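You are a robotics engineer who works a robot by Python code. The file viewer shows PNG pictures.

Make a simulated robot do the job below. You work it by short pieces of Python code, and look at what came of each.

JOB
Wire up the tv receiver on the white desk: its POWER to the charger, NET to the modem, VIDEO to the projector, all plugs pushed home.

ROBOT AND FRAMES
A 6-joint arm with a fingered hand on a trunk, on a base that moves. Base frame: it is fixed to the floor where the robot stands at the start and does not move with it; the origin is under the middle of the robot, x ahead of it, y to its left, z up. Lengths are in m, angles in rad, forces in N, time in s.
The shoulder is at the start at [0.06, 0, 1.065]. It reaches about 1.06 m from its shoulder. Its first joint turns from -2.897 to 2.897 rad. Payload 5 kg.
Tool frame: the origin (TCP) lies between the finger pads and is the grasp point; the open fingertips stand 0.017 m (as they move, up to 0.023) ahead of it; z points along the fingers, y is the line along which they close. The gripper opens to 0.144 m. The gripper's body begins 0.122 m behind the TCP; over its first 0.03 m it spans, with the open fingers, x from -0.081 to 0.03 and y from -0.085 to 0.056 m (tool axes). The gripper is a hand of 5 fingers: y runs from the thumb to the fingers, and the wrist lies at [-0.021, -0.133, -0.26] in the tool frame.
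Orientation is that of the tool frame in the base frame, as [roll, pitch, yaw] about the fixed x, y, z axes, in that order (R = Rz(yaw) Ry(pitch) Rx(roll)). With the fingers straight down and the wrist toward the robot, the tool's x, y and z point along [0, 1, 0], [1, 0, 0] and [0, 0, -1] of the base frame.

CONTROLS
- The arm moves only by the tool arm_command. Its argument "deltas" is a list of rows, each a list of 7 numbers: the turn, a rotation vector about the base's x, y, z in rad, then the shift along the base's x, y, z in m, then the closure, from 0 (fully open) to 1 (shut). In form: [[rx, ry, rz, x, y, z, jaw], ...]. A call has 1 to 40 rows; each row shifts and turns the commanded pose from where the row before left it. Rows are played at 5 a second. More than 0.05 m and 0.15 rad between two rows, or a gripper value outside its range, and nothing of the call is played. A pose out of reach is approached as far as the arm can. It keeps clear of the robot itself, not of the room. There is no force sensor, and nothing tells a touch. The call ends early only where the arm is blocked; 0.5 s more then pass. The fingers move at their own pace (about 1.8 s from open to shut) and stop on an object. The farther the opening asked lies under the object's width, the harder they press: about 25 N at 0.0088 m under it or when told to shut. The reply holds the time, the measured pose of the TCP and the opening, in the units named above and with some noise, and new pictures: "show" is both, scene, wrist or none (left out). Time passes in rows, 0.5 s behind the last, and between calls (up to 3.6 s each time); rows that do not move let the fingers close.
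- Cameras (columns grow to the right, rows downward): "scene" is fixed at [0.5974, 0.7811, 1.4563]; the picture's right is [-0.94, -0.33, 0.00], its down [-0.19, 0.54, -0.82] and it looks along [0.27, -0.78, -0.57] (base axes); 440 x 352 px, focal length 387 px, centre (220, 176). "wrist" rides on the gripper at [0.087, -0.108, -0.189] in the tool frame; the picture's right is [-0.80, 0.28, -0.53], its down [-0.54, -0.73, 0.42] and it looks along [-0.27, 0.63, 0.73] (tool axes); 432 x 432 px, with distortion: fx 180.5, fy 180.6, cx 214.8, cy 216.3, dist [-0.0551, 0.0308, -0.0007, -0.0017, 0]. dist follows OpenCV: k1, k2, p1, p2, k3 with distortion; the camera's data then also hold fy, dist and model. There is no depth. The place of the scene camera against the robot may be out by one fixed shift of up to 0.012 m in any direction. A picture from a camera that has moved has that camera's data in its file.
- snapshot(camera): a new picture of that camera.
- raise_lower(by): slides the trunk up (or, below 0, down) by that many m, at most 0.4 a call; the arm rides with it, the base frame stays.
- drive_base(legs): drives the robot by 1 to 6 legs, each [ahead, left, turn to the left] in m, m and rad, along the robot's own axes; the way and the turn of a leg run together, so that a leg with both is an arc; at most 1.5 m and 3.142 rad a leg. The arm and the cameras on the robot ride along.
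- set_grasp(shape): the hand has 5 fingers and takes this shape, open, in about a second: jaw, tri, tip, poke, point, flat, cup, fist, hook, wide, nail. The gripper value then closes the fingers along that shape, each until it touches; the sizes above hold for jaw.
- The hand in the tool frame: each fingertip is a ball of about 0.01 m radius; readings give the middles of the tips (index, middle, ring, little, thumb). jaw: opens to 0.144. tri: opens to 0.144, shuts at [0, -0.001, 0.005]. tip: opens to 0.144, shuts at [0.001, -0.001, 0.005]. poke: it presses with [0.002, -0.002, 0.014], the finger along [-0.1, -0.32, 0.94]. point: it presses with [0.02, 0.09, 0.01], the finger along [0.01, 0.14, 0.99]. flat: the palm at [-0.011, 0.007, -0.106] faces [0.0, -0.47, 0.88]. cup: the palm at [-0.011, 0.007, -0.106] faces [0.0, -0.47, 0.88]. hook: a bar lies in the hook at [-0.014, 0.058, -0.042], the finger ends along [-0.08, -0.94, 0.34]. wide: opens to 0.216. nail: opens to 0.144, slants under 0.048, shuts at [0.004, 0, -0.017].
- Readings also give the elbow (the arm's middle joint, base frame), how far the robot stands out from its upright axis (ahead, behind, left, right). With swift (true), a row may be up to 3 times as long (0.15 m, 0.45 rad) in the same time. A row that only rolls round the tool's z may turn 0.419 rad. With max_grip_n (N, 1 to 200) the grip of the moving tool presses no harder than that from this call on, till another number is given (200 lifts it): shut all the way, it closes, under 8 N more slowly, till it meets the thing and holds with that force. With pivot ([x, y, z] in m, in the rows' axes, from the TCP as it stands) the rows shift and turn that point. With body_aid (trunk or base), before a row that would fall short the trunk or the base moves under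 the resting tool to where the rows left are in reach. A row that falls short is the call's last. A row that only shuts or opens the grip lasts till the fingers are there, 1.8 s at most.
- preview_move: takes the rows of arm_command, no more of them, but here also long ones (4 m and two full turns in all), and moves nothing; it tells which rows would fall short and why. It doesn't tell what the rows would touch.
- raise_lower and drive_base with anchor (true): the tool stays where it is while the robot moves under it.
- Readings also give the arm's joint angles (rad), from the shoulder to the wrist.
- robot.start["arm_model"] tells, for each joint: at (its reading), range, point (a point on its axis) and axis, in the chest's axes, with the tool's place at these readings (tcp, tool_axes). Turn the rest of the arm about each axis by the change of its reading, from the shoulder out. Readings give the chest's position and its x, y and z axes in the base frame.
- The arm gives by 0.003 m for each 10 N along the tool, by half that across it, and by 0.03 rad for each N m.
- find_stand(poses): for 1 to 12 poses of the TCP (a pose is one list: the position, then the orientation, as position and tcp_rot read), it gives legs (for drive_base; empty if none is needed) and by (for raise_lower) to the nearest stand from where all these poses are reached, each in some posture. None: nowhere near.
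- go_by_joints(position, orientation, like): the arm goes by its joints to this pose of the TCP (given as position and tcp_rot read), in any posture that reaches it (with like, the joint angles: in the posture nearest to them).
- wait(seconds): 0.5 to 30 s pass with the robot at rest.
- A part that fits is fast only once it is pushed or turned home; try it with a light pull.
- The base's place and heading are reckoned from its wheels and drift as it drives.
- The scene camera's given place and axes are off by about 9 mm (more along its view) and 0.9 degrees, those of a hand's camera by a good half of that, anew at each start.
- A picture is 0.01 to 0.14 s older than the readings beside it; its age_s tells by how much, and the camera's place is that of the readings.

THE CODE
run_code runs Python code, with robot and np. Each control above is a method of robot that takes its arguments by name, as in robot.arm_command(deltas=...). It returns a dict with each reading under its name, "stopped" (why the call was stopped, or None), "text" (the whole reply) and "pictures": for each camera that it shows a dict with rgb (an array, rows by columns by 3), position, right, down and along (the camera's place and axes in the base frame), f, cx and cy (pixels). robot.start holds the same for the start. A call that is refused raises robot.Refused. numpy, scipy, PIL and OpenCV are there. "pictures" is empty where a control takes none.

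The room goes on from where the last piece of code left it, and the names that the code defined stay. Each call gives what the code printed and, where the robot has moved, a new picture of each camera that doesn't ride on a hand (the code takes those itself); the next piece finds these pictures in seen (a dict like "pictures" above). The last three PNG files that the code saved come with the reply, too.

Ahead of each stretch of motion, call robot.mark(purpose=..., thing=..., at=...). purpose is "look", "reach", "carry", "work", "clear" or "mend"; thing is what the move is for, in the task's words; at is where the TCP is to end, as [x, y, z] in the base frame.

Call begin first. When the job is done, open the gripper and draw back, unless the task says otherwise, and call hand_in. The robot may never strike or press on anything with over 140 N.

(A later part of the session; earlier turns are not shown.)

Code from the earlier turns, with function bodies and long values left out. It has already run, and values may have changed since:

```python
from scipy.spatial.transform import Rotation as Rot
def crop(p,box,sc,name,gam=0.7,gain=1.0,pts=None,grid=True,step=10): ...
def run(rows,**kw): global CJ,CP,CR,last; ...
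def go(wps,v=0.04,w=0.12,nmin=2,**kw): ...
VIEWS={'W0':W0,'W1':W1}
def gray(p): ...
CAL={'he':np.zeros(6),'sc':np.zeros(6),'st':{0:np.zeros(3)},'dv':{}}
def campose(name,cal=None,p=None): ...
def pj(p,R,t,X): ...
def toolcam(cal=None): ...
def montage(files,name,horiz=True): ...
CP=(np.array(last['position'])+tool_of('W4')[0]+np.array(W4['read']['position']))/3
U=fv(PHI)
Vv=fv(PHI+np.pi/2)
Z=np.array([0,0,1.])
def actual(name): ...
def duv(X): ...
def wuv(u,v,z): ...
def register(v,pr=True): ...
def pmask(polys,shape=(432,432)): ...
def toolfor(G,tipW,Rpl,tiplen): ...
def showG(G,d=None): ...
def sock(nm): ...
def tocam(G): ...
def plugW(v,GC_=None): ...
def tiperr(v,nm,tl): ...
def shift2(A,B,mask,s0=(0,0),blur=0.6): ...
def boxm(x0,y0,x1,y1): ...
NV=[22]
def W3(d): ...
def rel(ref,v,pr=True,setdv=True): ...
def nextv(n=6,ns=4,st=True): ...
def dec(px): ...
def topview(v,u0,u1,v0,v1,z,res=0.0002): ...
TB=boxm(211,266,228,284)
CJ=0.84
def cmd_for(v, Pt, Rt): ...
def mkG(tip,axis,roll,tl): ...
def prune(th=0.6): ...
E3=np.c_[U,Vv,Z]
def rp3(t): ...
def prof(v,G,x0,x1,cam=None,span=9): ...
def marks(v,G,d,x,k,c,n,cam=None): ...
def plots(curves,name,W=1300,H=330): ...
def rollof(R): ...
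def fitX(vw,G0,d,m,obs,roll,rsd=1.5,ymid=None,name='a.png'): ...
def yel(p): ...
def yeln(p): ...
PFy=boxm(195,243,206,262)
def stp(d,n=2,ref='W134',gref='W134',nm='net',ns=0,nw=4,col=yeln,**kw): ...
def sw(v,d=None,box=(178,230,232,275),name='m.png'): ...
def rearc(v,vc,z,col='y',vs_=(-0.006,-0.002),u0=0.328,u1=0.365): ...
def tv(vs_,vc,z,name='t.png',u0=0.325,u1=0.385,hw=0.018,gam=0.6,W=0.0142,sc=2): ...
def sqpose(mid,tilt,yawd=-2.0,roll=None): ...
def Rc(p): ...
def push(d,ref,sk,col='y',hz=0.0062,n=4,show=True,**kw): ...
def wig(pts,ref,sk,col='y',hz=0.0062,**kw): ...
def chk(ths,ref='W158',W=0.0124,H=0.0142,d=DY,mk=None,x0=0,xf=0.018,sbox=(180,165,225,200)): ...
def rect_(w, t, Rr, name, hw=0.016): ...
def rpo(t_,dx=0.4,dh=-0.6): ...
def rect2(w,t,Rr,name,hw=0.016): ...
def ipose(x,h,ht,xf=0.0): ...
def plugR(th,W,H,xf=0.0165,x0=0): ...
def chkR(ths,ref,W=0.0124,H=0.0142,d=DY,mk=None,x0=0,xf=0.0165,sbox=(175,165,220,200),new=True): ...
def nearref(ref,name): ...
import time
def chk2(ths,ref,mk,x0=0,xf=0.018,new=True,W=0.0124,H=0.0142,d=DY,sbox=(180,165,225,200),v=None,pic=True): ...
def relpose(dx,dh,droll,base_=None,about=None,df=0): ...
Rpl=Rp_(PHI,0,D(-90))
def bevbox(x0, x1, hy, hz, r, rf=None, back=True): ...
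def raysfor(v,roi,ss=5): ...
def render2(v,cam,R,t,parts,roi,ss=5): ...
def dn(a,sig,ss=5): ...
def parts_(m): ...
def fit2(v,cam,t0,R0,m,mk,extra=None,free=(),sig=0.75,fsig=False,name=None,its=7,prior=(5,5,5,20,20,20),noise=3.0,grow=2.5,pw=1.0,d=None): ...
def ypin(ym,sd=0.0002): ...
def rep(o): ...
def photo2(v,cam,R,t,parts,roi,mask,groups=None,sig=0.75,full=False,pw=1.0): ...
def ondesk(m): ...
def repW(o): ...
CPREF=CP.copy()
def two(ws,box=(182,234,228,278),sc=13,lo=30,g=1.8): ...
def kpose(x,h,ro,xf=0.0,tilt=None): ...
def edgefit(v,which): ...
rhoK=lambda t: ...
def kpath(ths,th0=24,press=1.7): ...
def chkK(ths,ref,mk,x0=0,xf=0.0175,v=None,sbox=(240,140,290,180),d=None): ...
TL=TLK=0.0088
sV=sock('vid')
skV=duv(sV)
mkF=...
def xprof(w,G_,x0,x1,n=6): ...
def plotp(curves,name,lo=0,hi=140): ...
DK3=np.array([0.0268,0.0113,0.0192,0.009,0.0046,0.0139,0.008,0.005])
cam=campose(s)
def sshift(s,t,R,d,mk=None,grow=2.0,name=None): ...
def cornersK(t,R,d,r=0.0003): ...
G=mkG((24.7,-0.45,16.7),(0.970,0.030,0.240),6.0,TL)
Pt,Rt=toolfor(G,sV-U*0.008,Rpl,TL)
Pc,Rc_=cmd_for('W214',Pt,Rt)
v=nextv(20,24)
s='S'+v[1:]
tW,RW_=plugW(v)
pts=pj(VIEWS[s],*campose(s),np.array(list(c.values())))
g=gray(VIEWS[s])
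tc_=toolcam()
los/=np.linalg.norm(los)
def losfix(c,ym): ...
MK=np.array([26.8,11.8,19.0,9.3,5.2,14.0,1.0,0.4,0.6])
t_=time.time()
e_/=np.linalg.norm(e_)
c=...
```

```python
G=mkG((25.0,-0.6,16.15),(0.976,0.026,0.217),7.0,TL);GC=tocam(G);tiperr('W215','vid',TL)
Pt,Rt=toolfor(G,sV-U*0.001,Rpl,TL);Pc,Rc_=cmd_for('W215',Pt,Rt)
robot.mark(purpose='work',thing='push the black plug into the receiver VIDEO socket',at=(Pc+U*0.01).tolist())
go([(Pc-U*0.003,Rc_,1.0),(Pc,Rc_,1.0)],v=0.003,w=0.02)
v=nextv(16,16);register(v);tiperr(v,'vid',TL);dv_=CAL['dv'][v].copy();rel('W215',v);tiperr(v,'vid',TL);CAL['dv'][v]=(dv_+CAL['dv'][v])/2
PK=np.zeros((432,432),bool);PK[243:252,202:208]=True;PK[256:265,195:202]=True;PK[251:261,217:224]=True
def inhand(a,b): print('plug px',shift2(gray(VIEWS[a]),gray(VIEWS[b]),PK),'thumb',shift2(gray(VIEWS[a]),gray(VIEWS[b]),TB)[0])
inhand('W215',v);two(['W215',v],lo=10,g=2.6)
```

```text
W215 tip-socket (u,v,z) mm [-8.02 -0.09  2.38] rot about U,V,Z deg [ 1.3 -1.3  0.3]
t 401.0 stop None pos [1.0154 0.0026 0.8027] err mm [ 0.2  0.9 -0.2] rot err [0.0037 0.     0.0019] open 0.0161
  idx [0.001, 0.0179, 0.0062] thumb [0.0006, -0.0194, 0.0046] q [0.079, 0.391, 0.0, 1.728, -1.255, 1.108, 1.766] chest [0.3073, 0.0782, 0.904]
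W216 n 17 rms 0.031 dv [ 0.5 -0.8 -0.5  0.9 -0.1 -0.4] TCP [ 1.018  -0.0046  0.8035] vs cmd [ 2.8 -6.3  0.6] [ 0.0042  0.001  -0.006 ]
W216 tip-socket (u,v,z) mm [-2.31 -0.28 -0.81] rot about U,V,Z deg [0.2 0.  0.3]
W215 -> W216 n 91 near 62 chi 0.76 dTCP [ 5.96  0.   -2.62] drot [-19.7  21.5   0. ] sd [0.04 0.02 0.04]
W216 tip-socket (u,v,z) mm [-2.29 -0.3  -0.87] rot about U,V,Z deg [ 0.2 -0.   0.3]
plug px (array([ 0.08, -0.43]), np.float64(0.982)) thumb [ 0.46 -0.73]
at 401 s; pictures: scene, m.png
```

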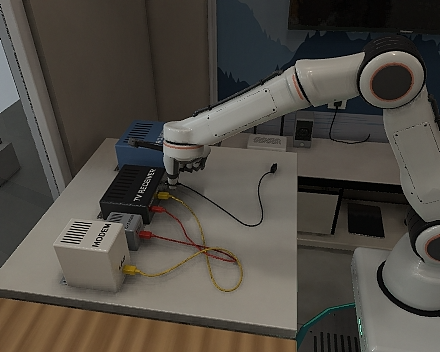

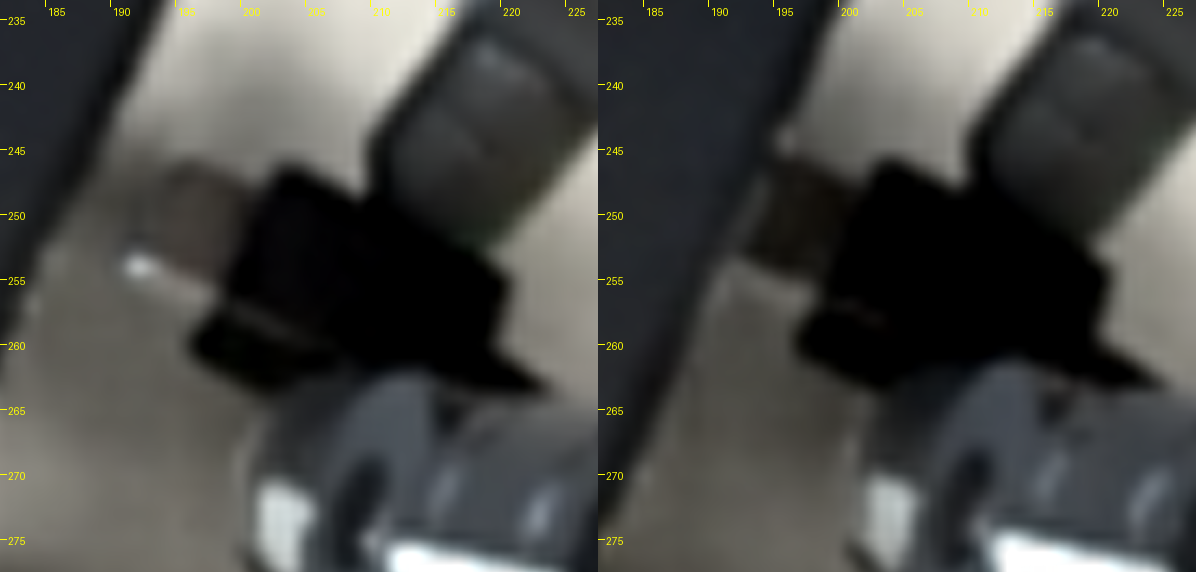

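```python
G=mkG((25.0,0.0,16.15),(0.976,0.026,0.217),7.0,TL);GC=tocam(G);v='W216';s='S216';tiperr(v,'vid',TL)
tW,RW_=plugW(v);c=cornersK(tW,RW_,DK3);pts=pj(VIEWS[s],*campose(s),np.array(list(c.values())));print(dict(zip(c,pts.round(2).tolist())))
print('socket',pj(VIEWS[s],*campose(s),np.array([sV+Vv*a+Z*b for a,b in [(0.00765,0.0029),(-0.00765,0.0029),(0.00765,-0.0029),(-0.00765,-0.0029)]])).round(2).tolist())
crop(VIEWS[s],(158,173,186,191),40,'a.png',gam=0.5,pts=pts,step=2)
g=gray(VIEWS[s]);print('    ',np.arange(160,182));print(np.c_[np.arange(177,188),g[177:188,160:182].round(0)].astype(int))
o=fit2(v,tc_,*G,np.array([27.1,12.4,19.0,8.9,5.2,13.5,2.0,0.4,0.6]),mkF,extra=losfix(-0.105,-0.0007),its=6,noise=2.5);rep(o)
```

```text
W216 tip-socket (u,v,z) mm [-2.28 -0.81 -0.7 ] rot about U,V,Z deg [ 0.2 -0.   0.3]
{'tipTL': [165.06, 183.24], 'tipTR': [166.31, 180.53], 'tipBL': [165.19, 184.37], 'fBL': [167.19, 186.05], 'fTL': [166.85, 183.02], 'fTR': [168.58, 179.23], 'boot': [178.36, 183.53], 'boot2': [180.07, 183.68]}
socket [[163.19, 183.01], [164.67, 179.88], [163.38, 184.65], [164.86, 181.51]]
     [160 161 162 163 164 165 166 167 168 169 170 171 172 173 174 175 176 177 178 179 180 181]
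[[177  14  12  32  40  49  45  43  80  64  11  22  21  21  20  20  13   6  63  27  91  77  78]
 [178  12  20  46  49  44  49  42  33 159  41   6   7  10   9   7  14  69  76  48  87  79  81]
 [179  13  35  44  50  49  39  50  52 141 108  92  52  68  44  69  75  74  67  76  80  80  80]
 [180  24  33  44  33  29  46  23  14 144  96  87  80  53  68  65  62  72  31  89  80  82  78]
 [181  26  16  26  37  37  10   3   0 109  99  82  73  71  62  60  63  77  14  84  86  81  76]
 [182  28  16  21  24  29   0   3   0  85 111  83  72  66  59  58  65  73   7  34  91  84  79]
 [183   0  21  31  23  11 110  64   0   5  84  94  79  72  65  64  68   0   4   0   0   0  72]
 [184  29  32  40  31  25   0   7   0  17   4  39  24  60  34  54   2  16   0   0   0   0   0]
 [185  36  35  46  29  43  28  48  28  13   6   2   2   2   2   5   7  21  40  44  45  58  49]
 [186  46  46  38  44  43  41  40  22   9 108  73  60  49  46  39  40  21  32  35  41  42  45]
 [187  39  42  32  38  36  34  41  21  13  87  77  62  58  59  62  74  53  32  37  35  38  42]]
front [16.57 -0.3  14.17] axis [0.975 0.013 0.223] roll 4.9 pinch [ 0.   -0.52 10.38] tip [25.15 -0.18 16.13] sig 0.75 cost 123.8 rms 1.04 [27.1 12.4 19.   8.9  5.2 13.5  2.   0.4  0.6] [0.06 0.08 0.07 0.53 0.14 0.09]
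at 401 s; pictures: a.png
```

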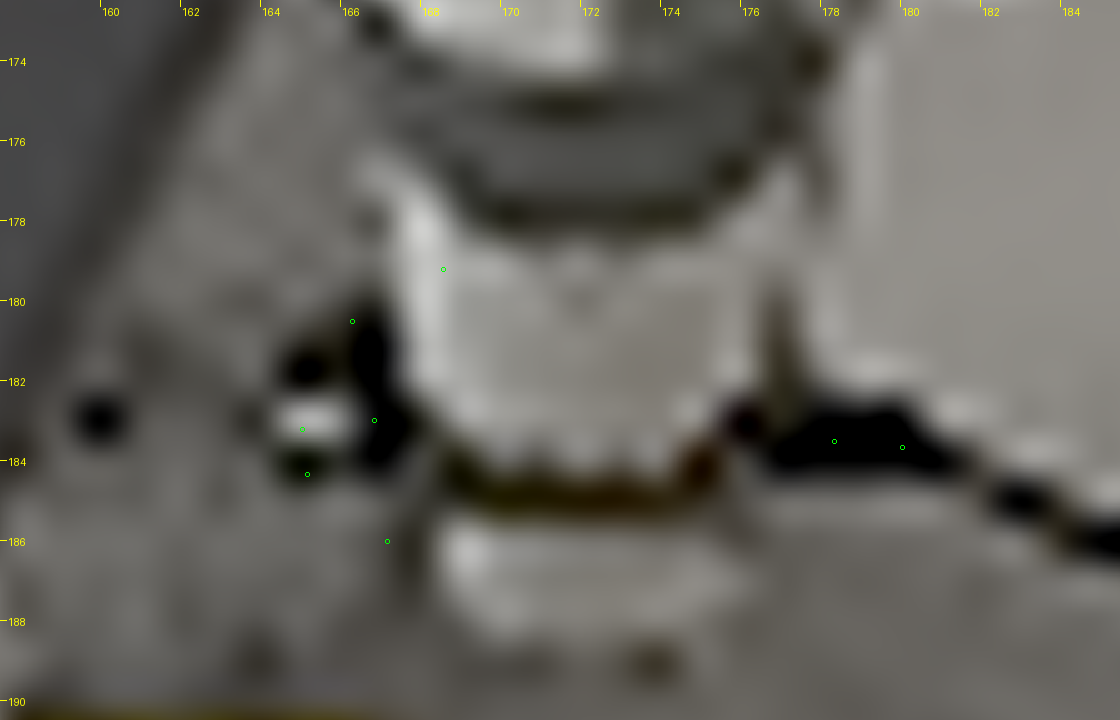

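```python
G=mkG((25.1,-0.15,16.1),(0.976,0.02,0.22),6.0,TL);GC=tocam(G)
def stK(d,ref,nm,n=2,nw=10,gref=None,pic=True,**kw):
    d=W3(np.array(d)/1000);prev='W%d'%NV[0];gref=gref or ref
    run([[0,0,0,*(d/n),CJ]]*n,**kw)
    v=nextv(nw,4);rel(ref,v);e=tiperr(v,nm,TL)*1000;A,B=gray(VIEWS[gref]),gray(VIEWS[v])
    a=shift2(A,B,PKf)[0];b=shift2(A,B,PKr)[0];s=dec(a)
    print('front px',a,'rear px',b,'thumb',shift2(A,B,TB)[0],'in-hand x,y',s,'=> tip',(e+[s[0],-s[1],0]).round(2),'lag',(((CP-CPREF)-(actual(v)[0]-actual(ref)[0]))@E3*1000).round(1))
    if pic: two([prev,v],lo=10,g=2.6)
    return v
PKf=np.zeros((432,432),bool);PKf[243:250,202:208]=True;PKf[257:264,195:202]=True
PKr=np.zeros((432,432),bool);PKr[251:261,217:224]=True
CPREF=CP.copy()
v=stK((2.6,0.5,0.4),'W216','vid')
```

```text
t 401.8 stop None pos [1.0177 0.004  0.8033] err mm [ 0.   1.3 -0. ] rot err [0.0037 0.     0.0019] open 0.0161
  idx [0.001, 0.0179, 0.0062] thumb [0.0006, -0.0194, 0.0046] q [0.077, 0.394, 0.0, 1.719, -1.255, 1.112, 1.763] chest [0.3073, 0.0782, 0.904]
W216 -> W217 n 102 near 64 chi 0.95 dTCP [1.94 0.22 0.53] drot [-0.1 -0.4  0.6] sd [0.03 0.01 0.03]
W217 tip-socket (u,v,z) mm [-0.25 -0.41 -0.1 ] rot about U,V,Z deg [-0.8  0.2  0.7]
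front px [0.13 0.16] rear px [0.04 0.03] thumb [ 0.03 -0.01] in-hand x,y [-0.24 -0.11] => tip [-0.49 -0.3  -0.1 ] lag [ 0.7  0.3 -0.1]
at 402 s; pictures: scene, m.png
```

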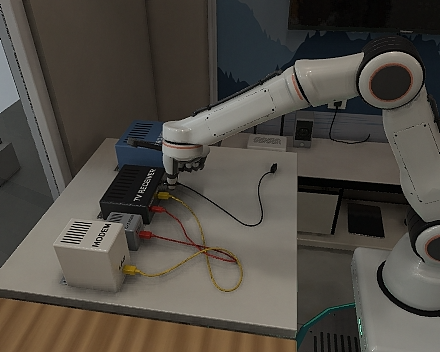

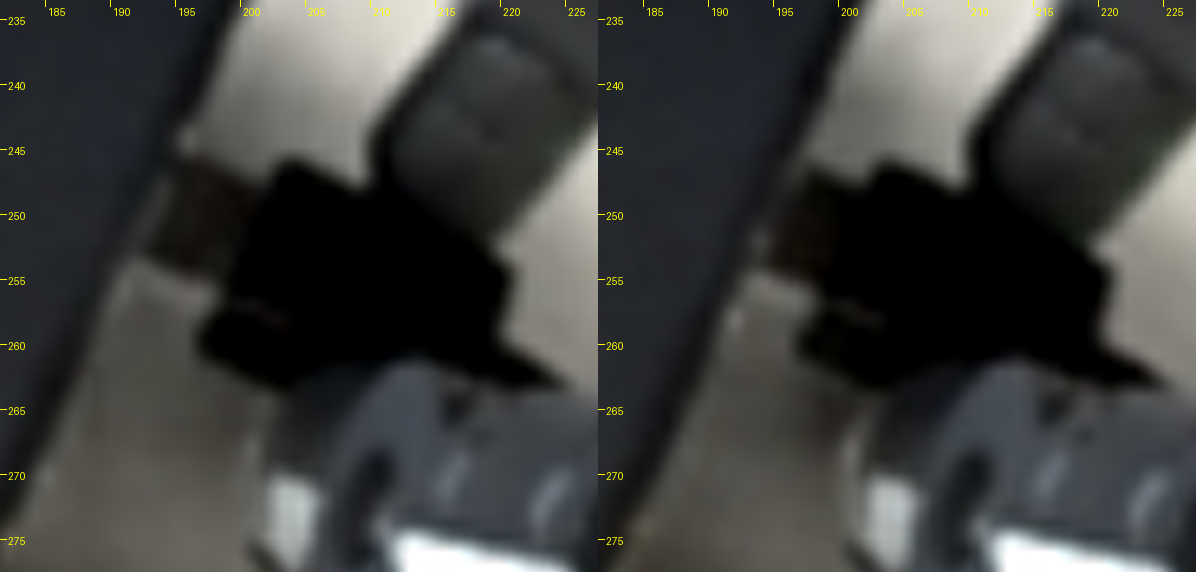

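```python
v=stK((1.6,0.2,0.0),'W216','vid',gref='W217')
```

```text
t 402.6 stop None pos [1.0197 0.0055 0.8035] err mm [0.5 2.3 0.2] rot err [0.0037 0.     0.0019] open 0.016
  idx [0.001, 0.0179, 0.0062] thumb [-0.0014, -0.0183, 0.0038] q [0.077, 0.401, 0.0, 1.71, -1.253, 1.114, 1.761] chest [0.3071, 0.0781, 0.904]
W216 -> W218 n 110 near 72 chi 1.26 dTCP [3.87 0.16 0.3 ] drot [-0.3 -0.4  0.9] sd [0.03 0.01 0.04]
W218 tip-socket (u,v,z) mm [ 1.68 -0.47 -0.34] rot about U,V,Z deg [-0.8  0.2  0.7]
front px [0.43 0.59] rear px [ 0.52 -0.34] thumb [0.4  0.06] in-hand x,y [-0.84 -0.42] => tip [ 0.84 -0.05 -0.34] lag [0.3 0.5 0.1]
at 403 s; pictures: scene, m.png
```

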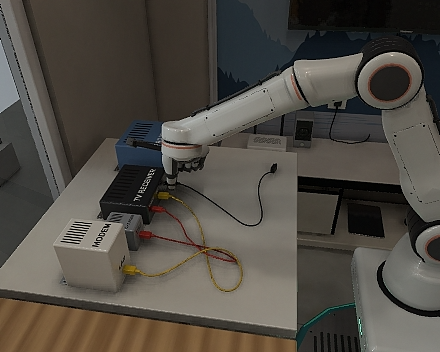

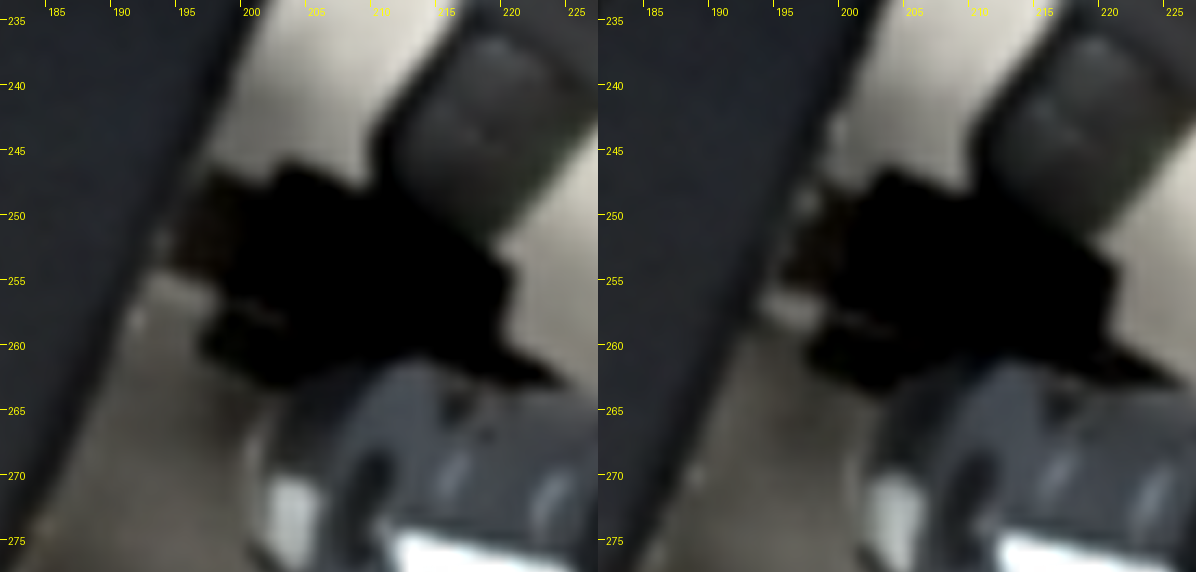

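```python
v=nextv(16,24,st=False);rel('W216',v);s='S'+v[1:]
MK=np.array([27.1,12.4,19.0,8.9,5.2,13.5,2.0,0.4,0.6])
def facemask(v,u=0.3765,z=0.827,vc=0.27):
    p=pj(VIEWS[v],*campose(v),np.array([wuv(u,vc-0.06,z),wuv(u,vc+0.09,z),wuv(u+0.06,vc+0.09,z),wuv(u+0.06,vc-0.06,z)]));return pmask([p])
for w in ['W217',v]:
    o=fit2(w,tc_,*G,MK,mkF*facemask(w),extra=ypin(-0.0006),its=8,noise=2.5,name=w+'.png');rep(o)
    R_,t_=campose(w);g_=tocam(o[:2]);tw,Rw=plugW(w,g_);print('   tip',((duv(tw+Rw[:,0]*TL)-skV)*1000).round(2),'axis',(Rw[:,0]@E3).round(3))
montage(['W217.png',v+'.png'],'f.png')
for s_ in ['S217',s]:
    tW,RW_=plugW('W'+s_[1:]);c=cornersK(tW,RW_,DK3);pts=pj(VIEWS[s_],*campose(s_),np.array(list(c.values())));print(dict(zip(c,pts.round(2).tolist())))
    g=gray(VIEWS[s_]);print('    ',np.arange(160,182));print(np.c_[np.arange(178,188),g[178:188,160:182].round(0)].astype(int));crop(VIEWS[s_],(158,175,184,191),32,s_+'.png',gam=0.5,pts=pts,step=2)
montage(['S217.png',s+'.png'],'m.png')
```

```text
W216 -> W219 n 111 near 73 chi 1.23 dTCP [3.87 0.16 0.3 ] drot [-0.3 -0.4  0.9] sd [0.03 0.01 0.04]
front [16.32 -0.1  14.16] axis [0.969 0.025 0.244] roll 8.1 pinch [ 0.   -0.51 10.05] tip [24.85  0.12 16.3 ] sig 0.75 cost 57.2 rms 0.81 [27.1 12.4 19.   8.9  5.2 13.5  2.   0.4  0.6] [0.08 0.11 0.08 0.61 0.39 0.52]
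   tip [-0.45 -0.7  -0.42] axis [ 1.     0.004 -0.027]
front [15.63 -0.74 14.23] axis [ 0.956 -0.007  0.295] roll 7.3 pinch [ 0.   -0.62  9.41] tip [24.04 -0.81 16.82] sig 0.75 cost 39.7 rms 0.72 [27.1 12.4 19.   8.9  5.2 13.5  2.   0.4  0.6] [0.09 0.1  0.08 0.89 0.43 0.59]
   tip [ 0.79  0.06 -1.44] axis [ 0.996  0.029 -0.083]
{'tipTL': [164.33, 183.13], 'tipTR': [165.55, 180.35], 'tipBL': [164.47, 184.24], 'fBL': [166.49, 185.91], 'fTL': [166.12, 182.92], 'fTR': [167.81, 179.04], 'boot': [177.64, 183.29], 'boot2': [179.35, 183.43]}
     [160 161 162 163 164 165 166 167 168 169 170 171 172 173 174 175 176 177 178 179 180 181]
[[178  12  20  37  48  42  43  27 144 113  37   3   8   7   6  17  63  85  26  99  79  82  82]
 [179  10  31  30  42  39  45  34 133 108 100  84  85  76  80  75  67  77  48  86  79  81  82]
 [180  13  13  31  19  36  21   0 113 106  85  82  56  71  64  63  66  62  58  82  82  83  79]
 [181  23  11  19  14  22   0   0  92 112  84  79  74  70  62  65  72  23  56  93  86  83  76]
 [182  23  11  19   7   0   0   0   5 133  86  78  73  67  62  67  69   2   7  31  92  79  78]
 [183   0  21  32  12 154  84  38   5  44  84  91  71  78  72  91   0  14   0   0   0  27  87]
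 [184  15  34  39  25   7  10  12  18   9   2  32  27  28   1   5  10  18   6   7  10   0   0]
 [185  25  37  47  20  30  43  40   1  11   6   3   4   4   8   9  10  23  40  41  43  53  43]
 [186  40  38  42  44  43  40  44  20  65  86  76  69  64  51  54  45  31  30  34  38  38  41]
 [187  43  32  39  42  41  40  40  14  54  81  64  58  54  59  60  36  31  35  38  34  36  40]]
{'tipTL': [163.69, 183.12], 'tipTR': [164.91, 180.35], 'tipBL': [163.83, 184.24], 'fBL': [165.85, 185.9], 'fTL': [165.47, 182.91], 'fTR': [167.17, 179.03], 'boot': [176.99, 183.29], 'boot2': [178.7, 183.42]}
     [160 161 162 163 164 165 166 167 168 169 170 171 172 173 174 175 176 177 178 179 180 181]
[[178  11  19  36  42  37  35  62 154  40   9   6   7   8   6  48  90  33  74  82  81  82  81]
 [179   8  30  28  41  43  37  60 137 107 103  84  80  62  77  72  78  32  73  79  79  79  79]
 [180  18  15  26  30  41  36  63 137  93  85  68  58  70  65  65  83   4  95  80  79  81  77]
 [181  10  16  16  29  28   0   0 152  94  81  76  68  68  63  68  75   0  92  93  89  80  77]
 [182  21   6  19  14   2   0   0  84 108  80  72  67  64  63  77  36   0   0  29  26  97  75]
 [183   0   9  20  19  39   0   0   0  86  97  84  73  75  73  60  14   0   6   2   0  26  83]
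 [184  12  22  35  14   0   0   0  12   3   0  31  25  26   2   6  20   3  11  21  19   3   0]
 [185  27  35  42  23  30  52  35   9   8   6   3   4   6   8   9  19  18  41  37  34  52  46]
 [186  40  40  42  45  43  38  45   8  77  88  69  66  56  52  64  27  25  30  30  30  35  41]
 [187  44  32  39  42  41  42  38  10  60  77  59  55  53  63  70  38  26  34  35  34  35  38]]
at 403 s; pictures: f.png, m.png
```

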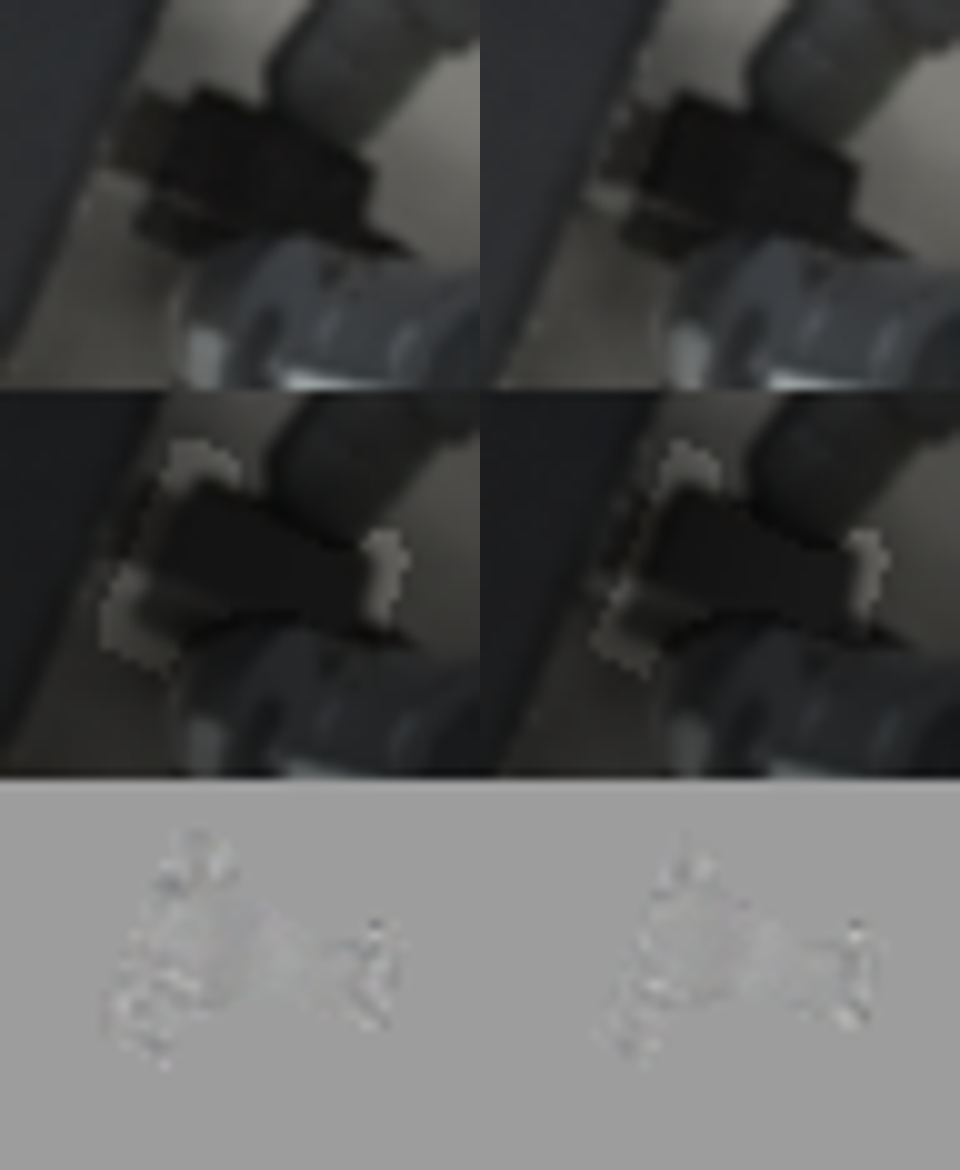

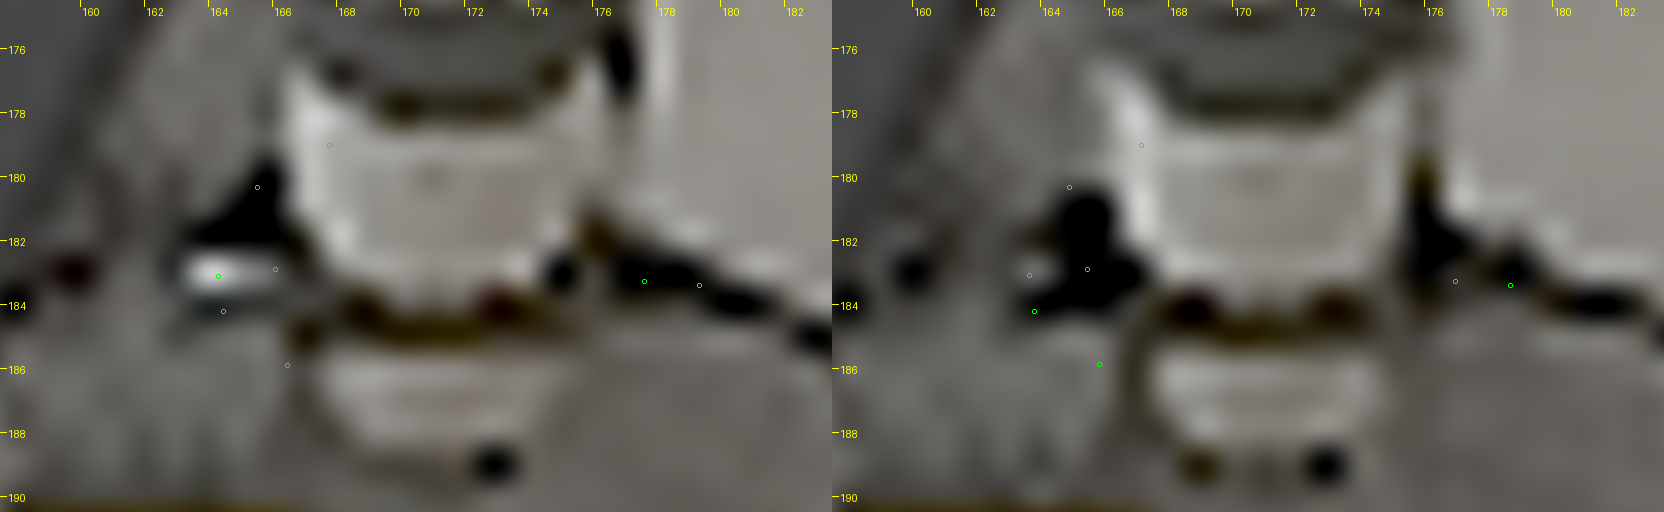

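```python
v=stK((1.4,0.5,-0.9),'W216','vid',gref='W217',max_grip_n=10)
```

```text
t 403.1 stop None pos [1.0192 0.0047 0.8034] err mm [-1.3  0.8  1. ] rot err [0.0037 0.     0.0029] open 0.015
  idx [0.001, 0.0179, 0.0062] thumb [-0.0007, -0.0179, 0.0044] q [0.075, 0.403, 0.0, 1.707, -1.253, 1.119, 1.758] chest [0.307, 0.0781, 0.904]
W216 -> W220 n 114 near 75 chi 1.45 dTCP [4.78 0.69 0.45] drot [-0.6 -0.3  0.4] sd [0.03 0.02 0.04]
W220 tip-socket (u,v,z) mm [ 2.59  0.05 -0.19] rot about U,V,Z deg [-0.8  0.2  0.7]
front px [0.43 0.57] rear px [ 0.57 -0.49] thumb [ 0.33 -0.16] in-hand x,y [-0.83 -0.4 ] => tip [ 1.76  0.45 -0.19] lag [ 0.8  0.5 -0.9]
at 403 s; pictures: scene, m.png
```

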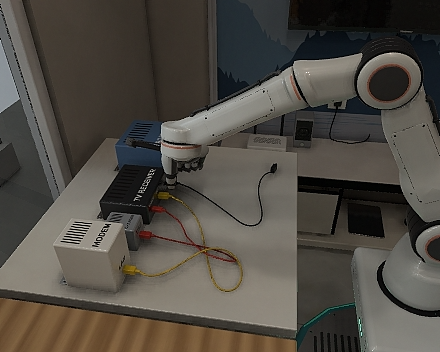

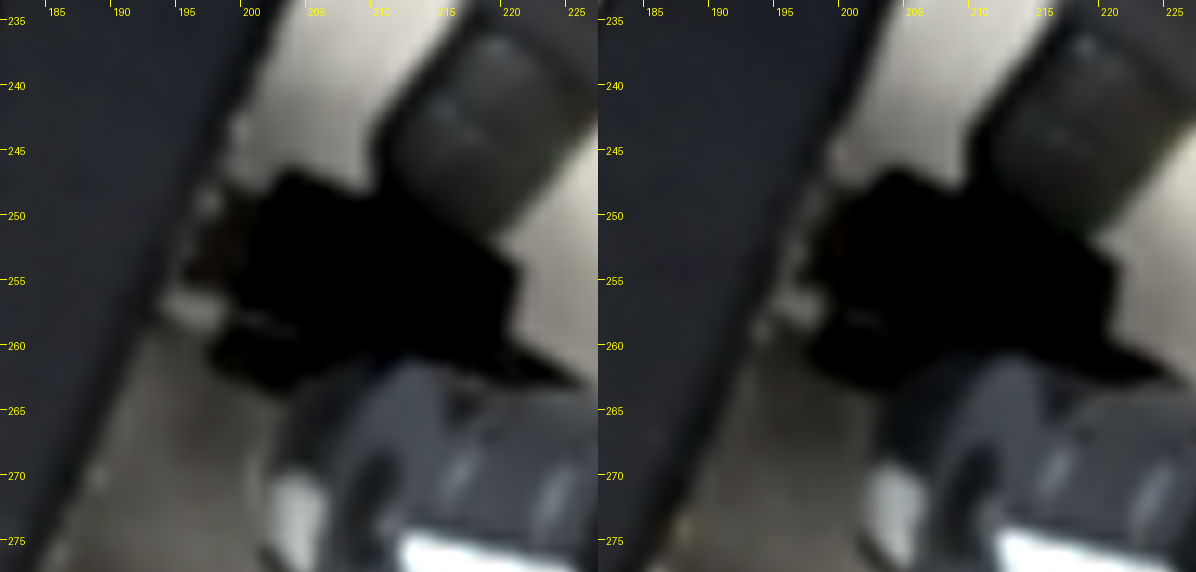

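```python
v=stK((2.0,0.2,-0.7),'W216','vid',gref='W217')
```

```text
t 403.8 stop None pos [1.0207 0.0059 0.8026] err mm [-1.7  1.4  0.9] rot err [0.0032 0.002  0.0009] open 0.0151
  idx [0.001, 0.0179, 0.0062] thumb [-0.001, -0.017, 0.0043] q [0.075, 0.41, 0.0, 1.702, -1.255, 1.121, 1.759] chest [0.3068, 0.078, 0.904]
W216 -> W221 n 101 near 64 chi 1.36 dTCP [ 5.79  0.71 -0.83] drot [-0.5  0.7 -1.2] sd [0.04 0.02 0.04]
W221 tip-socket (u,v,z) mm [ 3.59  0.02 -1.5 ] rot about U,V,Z deg [-0.8  0.2  0.6]
front px [0.64 0.37] rear px [ 1.04 -0.44] thumb [ 0.56 -0.14] in-hand x,y [-1.  0.] => tip [ 2.59  0.02 -1.5 ] lag [ 1.8  0.7 -0.4]
at 404 s; pictures: scene, m.png
```

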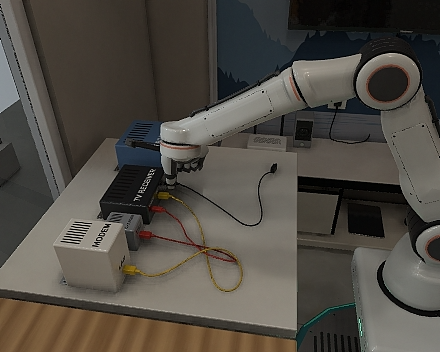

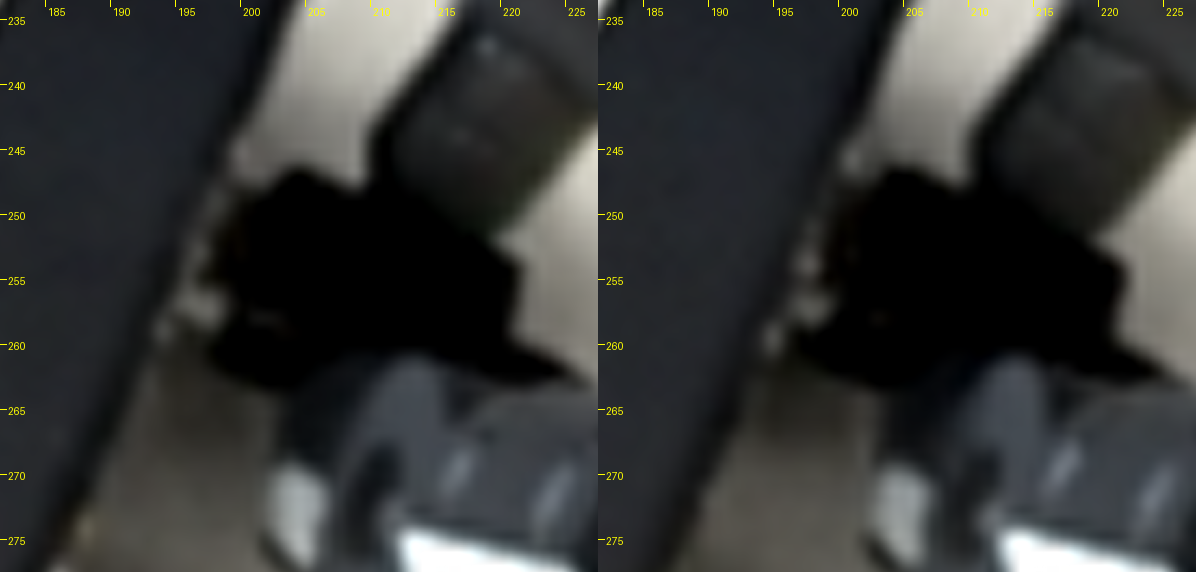

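```python
def rearK(v,vc,z=0.7995,vs_=(-0.0075,-0.0045)):
    I,us,vs=topview(v,0.330,0.365,vc-0.016,vc+0.016,z);pr=I.mean(2)[(vs-vc>vs_[0])&(vs-vc<vs_[1])].mean(0)
    d=-np.gradient(pr);i=d.argmax();k=np.arange(max(i-12,0),min(i+13,len(d)));w_=np.maximum(d[k]-0.3*d[i],0);return round(float((us[k]*w_).sum()/w_.sum()*1000),2)
v=stK((2.5,0.4,0.8),'W216','vid',gref='W217',pic=False,max_grip_n=16)
print([(w,rearK(w,skV[1])) for w in ['W216','W217','W219','W220','W221',v]])
tv(['W217','W220','W221',v],skV[1],0.7995,sc=3,W=0.0186,gam=0.45)
```

```text
t 404.4 stop None pos [1.0232 0.0059 0.8041] err mm [-1.6  0.6  1.6] rot err [0.0013 0.0015 0.0005] open 0.0147
  idx [0.001, 0.0179, 0.0062] thumb [-0.0012, -0.0173, 0.0028] q [0.073, 0.414, 0.0, 1.693, -1.253, 1.126, 1.752] chest [0.3067, 0.078, 0.904]
W216 -> W222 n 94 near 60 chi 1.33 dTCP [7.42 0.72 0.26] drot [-1.4  1.1 -1.1] sd [0.04 0.02 0.04]
W222 tip-socket (u,v,z) mm [ 5.22  0.03 -0.42] rot about U,V,Z deg [-0.9  0.3  0.6]
front px [1.36 0.64] rear px [ 1.38 -0.69] thumb [ 0.68 -0.47] in-hand x,y [-2.05  0.18] => tip [ 3.17 -0.15 -0.42] lag [ 2.7  1.1 -0.7]
[('W216', 340.25), ('W217', 341.96), ('W219', 343.25), ('W220', 344.04), ('W221', 344.87), ('W222', 345.79)]
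at 404 s; pictures: scene, t.png
```

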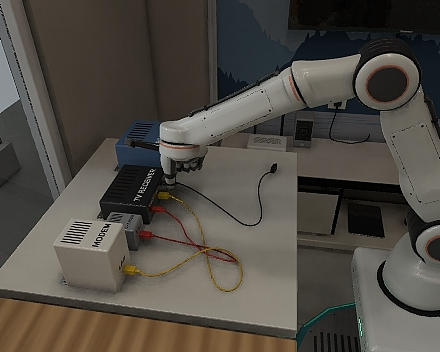

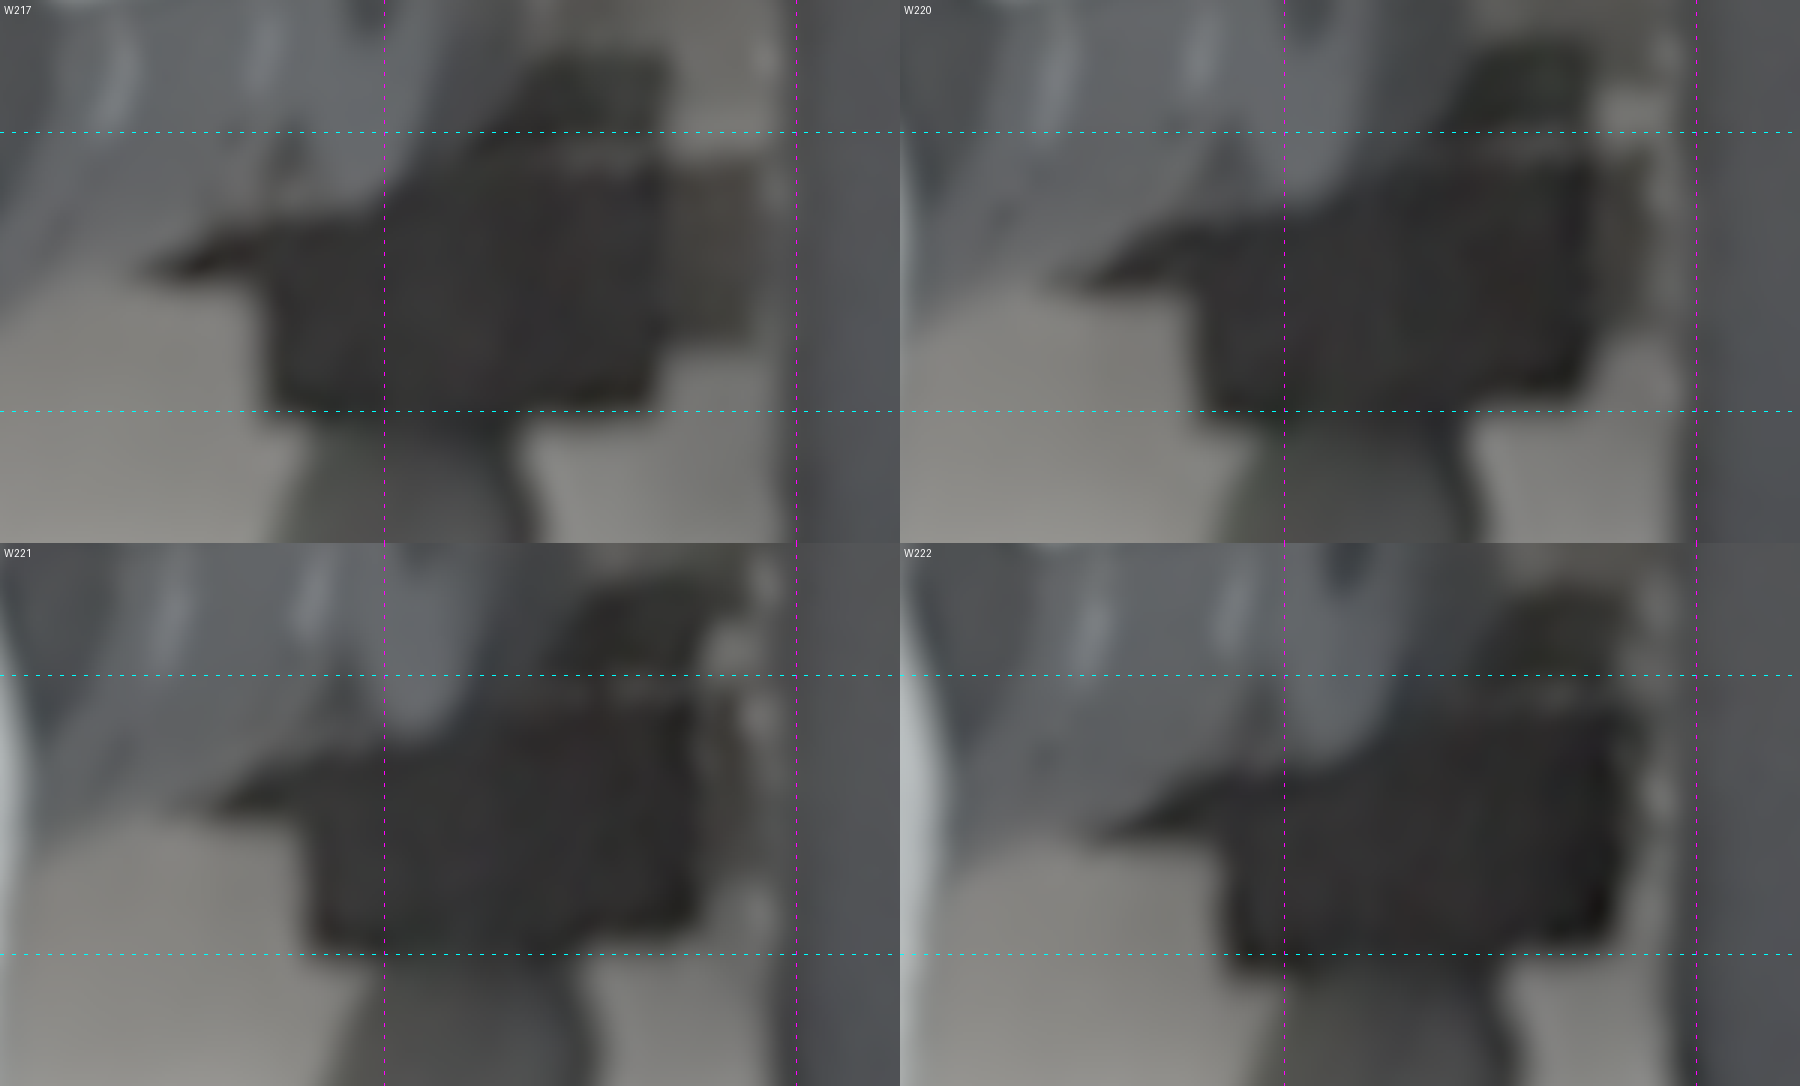

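```python
def stK2(d,ref,nm,gref,n=2,**kw):
    prev='W%d'%NV[0];v=stK(d,ref,nm,gref=gref,pic=False,n=n,**kw);sk=duv(sock(nm))
    print('rear u',rearK(prev,sk[1]),'->',rearK(v,sk[1]));tv([prev,v],sk[1],sk[2]+0.0055,sc=3,W=0.0186,gam=0.45);return v
v=stK2((0.8,1.1,-1.3),'W216','vid','W217')
```

```text
t 405.0 stop None pos [1.0228 0.005  0.8028] err mm [-2.6 -1.6  1.6] rot err [ 0.0023  0.0017 -0.0023] open 0.0146
  idx [0.001, 0.0179, 0.0062] thumb [-0.0012, -0.0173, 0.0028] q [0.073, 0.415, 0.0, 1.691, -1.253, 1.126, 1.754] chest [0.3068, 0.0775, 0.903]
W216 -> W223 n 94 near 61 chi 1.36 dTCP [ 7.89  0.78 -0.79] drot [-1.1  0.8 -2. ] sd [0.04 0.02 0.04]
W223 tip-socket (u,v,z) mm [ 5.69  0.07 -1.46] rot about U,V,Z deg [-0.9  0.2  0.5]
front px [1.5  0.39] rear px [ 1.33 -0.48] thumb [ 0.69 -0.54] in-hand x,y [-2.11  0.59] => tip [ 3.58 -0.52 -1.46] lag [ 3.   2.1 -0.9]
rear u 345.79 -> 346.5
at 405 s; pictures: scene, t.png
```

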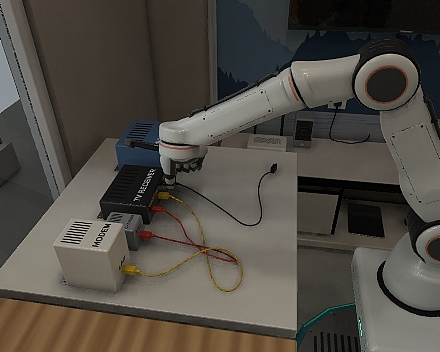

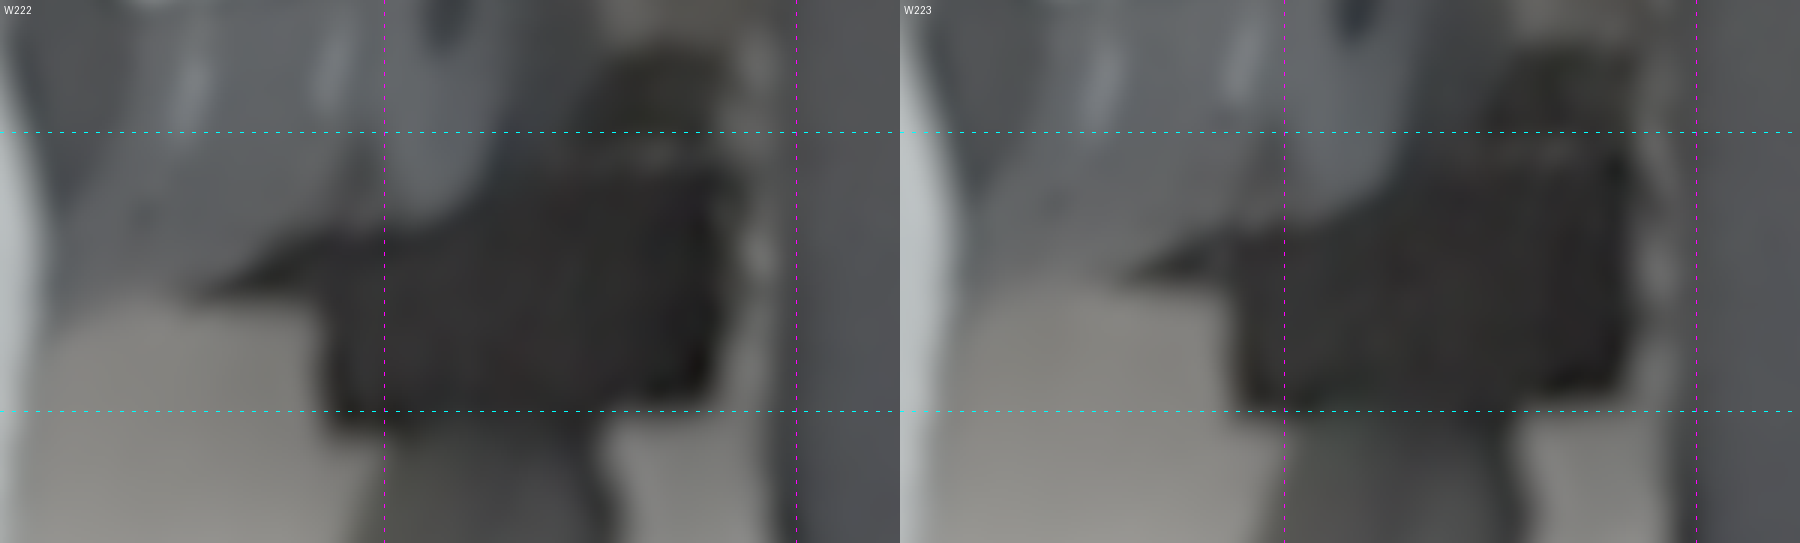

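```python
v=stK2((2.6,0.0,-0.3),'W216','vid','W217',n=3,max_grip_n=20)
```

```text
t 405.9 stop None pos [1.0257 0.0066 0.8028] err mm [-2.3 -0.4  1.9] rot err [ 0.0023  0.0017 -0.0023] open 0.0146
  idx [0.003, 0.0177, 0.0066] thumb [0.0002, -0.0158, 0.0028] q [0.072, 0.424, 0.0, 1.681, -1.253, 1.131, 1.751] chest [0.3069, 0.0775, 0.903]
W216 -> W224 n 95 near 61 chi 0.96 dTCP [10.62  0.91 -0.51] drot [-2.   3.5 -5.2] sd [0.05 0.02 0.04]
W224 tip-socket (u,v,z) mm [ 8.39  0.1  -1.25] rot about U,V,Z deg [-0.9  0.4  0.3]
front px [2.28 0.46] rear px [ 0.88 -1.11] thumb [ 0.51 -0.96] in-hand x,y [-3.15  1.07] => tip [ 5.24 -0.97 -1.25] lag [ 2.9  2.  -1.5]
rear u 346.5 -> 330.47
at 406 s; pictures: scene, t.png
```

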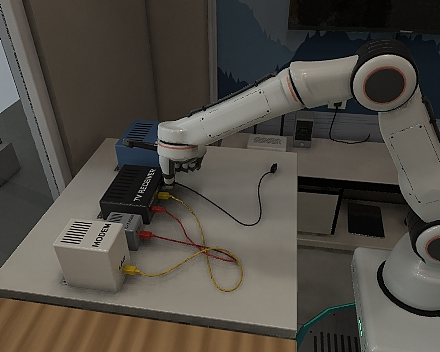

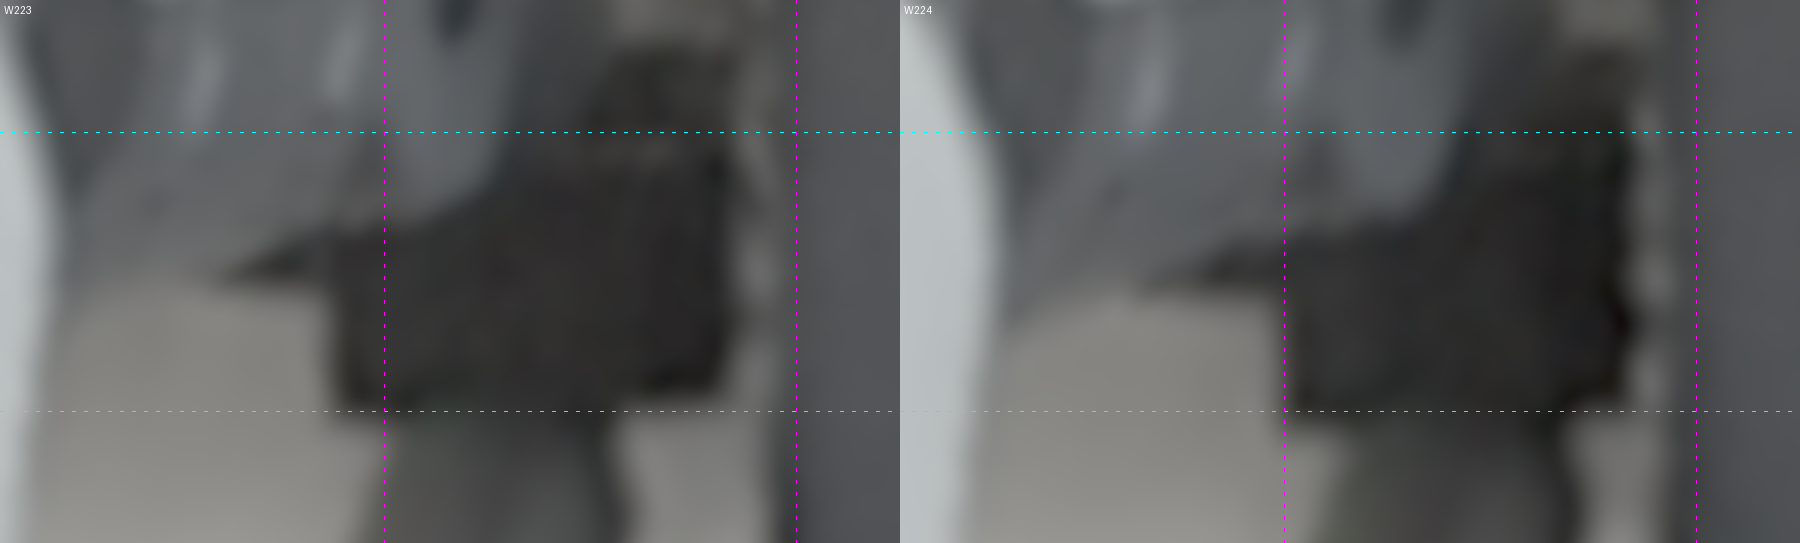

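```python
def rearK(v,vc,z=0.7995,vs_=(-0.0075,-0.0045)):
    I,us,vs=topview(v,0.338,0.360,vc-0.016,vc+0.016,z);pr=I.mean(2)[(vs-vc>vs_[0])&(vs-vc<vs_[1])].mean(0)
    d=-np.gradient(pr);i=d.argmax();k=np.arange(max(i-12,0),min(i+13,len(d)));w_=np.maximum(d[k]-0.3*d[i],0);return round(float((us[k]*w_).sum()/w_.sum()*1000),2)
v=stK2((2.4,0.0,-0.3),'W216','vid','W217',n=3)
```

```text
t 406.6 stop None pos [1.0271 0.005  0.8021] err mm [-3.2 -2.5  1.5] rot err [ 0.003   0.0029 -0.0041] open 0.0146
  idx [0.003, 0.0177, 0.0066] thumb [0.0002, -0.0158, 0.0028] q [0.072, 0.428, 0.0, 1.676, -1.251, 1.133, 1.749] chest [0.3067, 0.0775, 0.903]
W216 -> W225 n 93 near 60 chi 1.00 dTCP [11.41  0.89 -0.59] drot [-1.8  4.2 -6.3] sd [0.05 0.02 0.04]
W225 tip-socket (u,v,z) mm [ 9.17  0.05 -1.35] rot about U,V,Z deg [-0.9  0.4  0.3]
front px [5.43 0.39] rear px [ 1.02 -0.98] thumb [ 0.62 -0.87] in-hand x,y [-7.15  3.42] => tip [ 2.02 -3.37 -1.35] lag [ 4.5  2.  -1.7]
rear u 350.04 -> 350.5
at 407 s; pictures: scene, t.png
```

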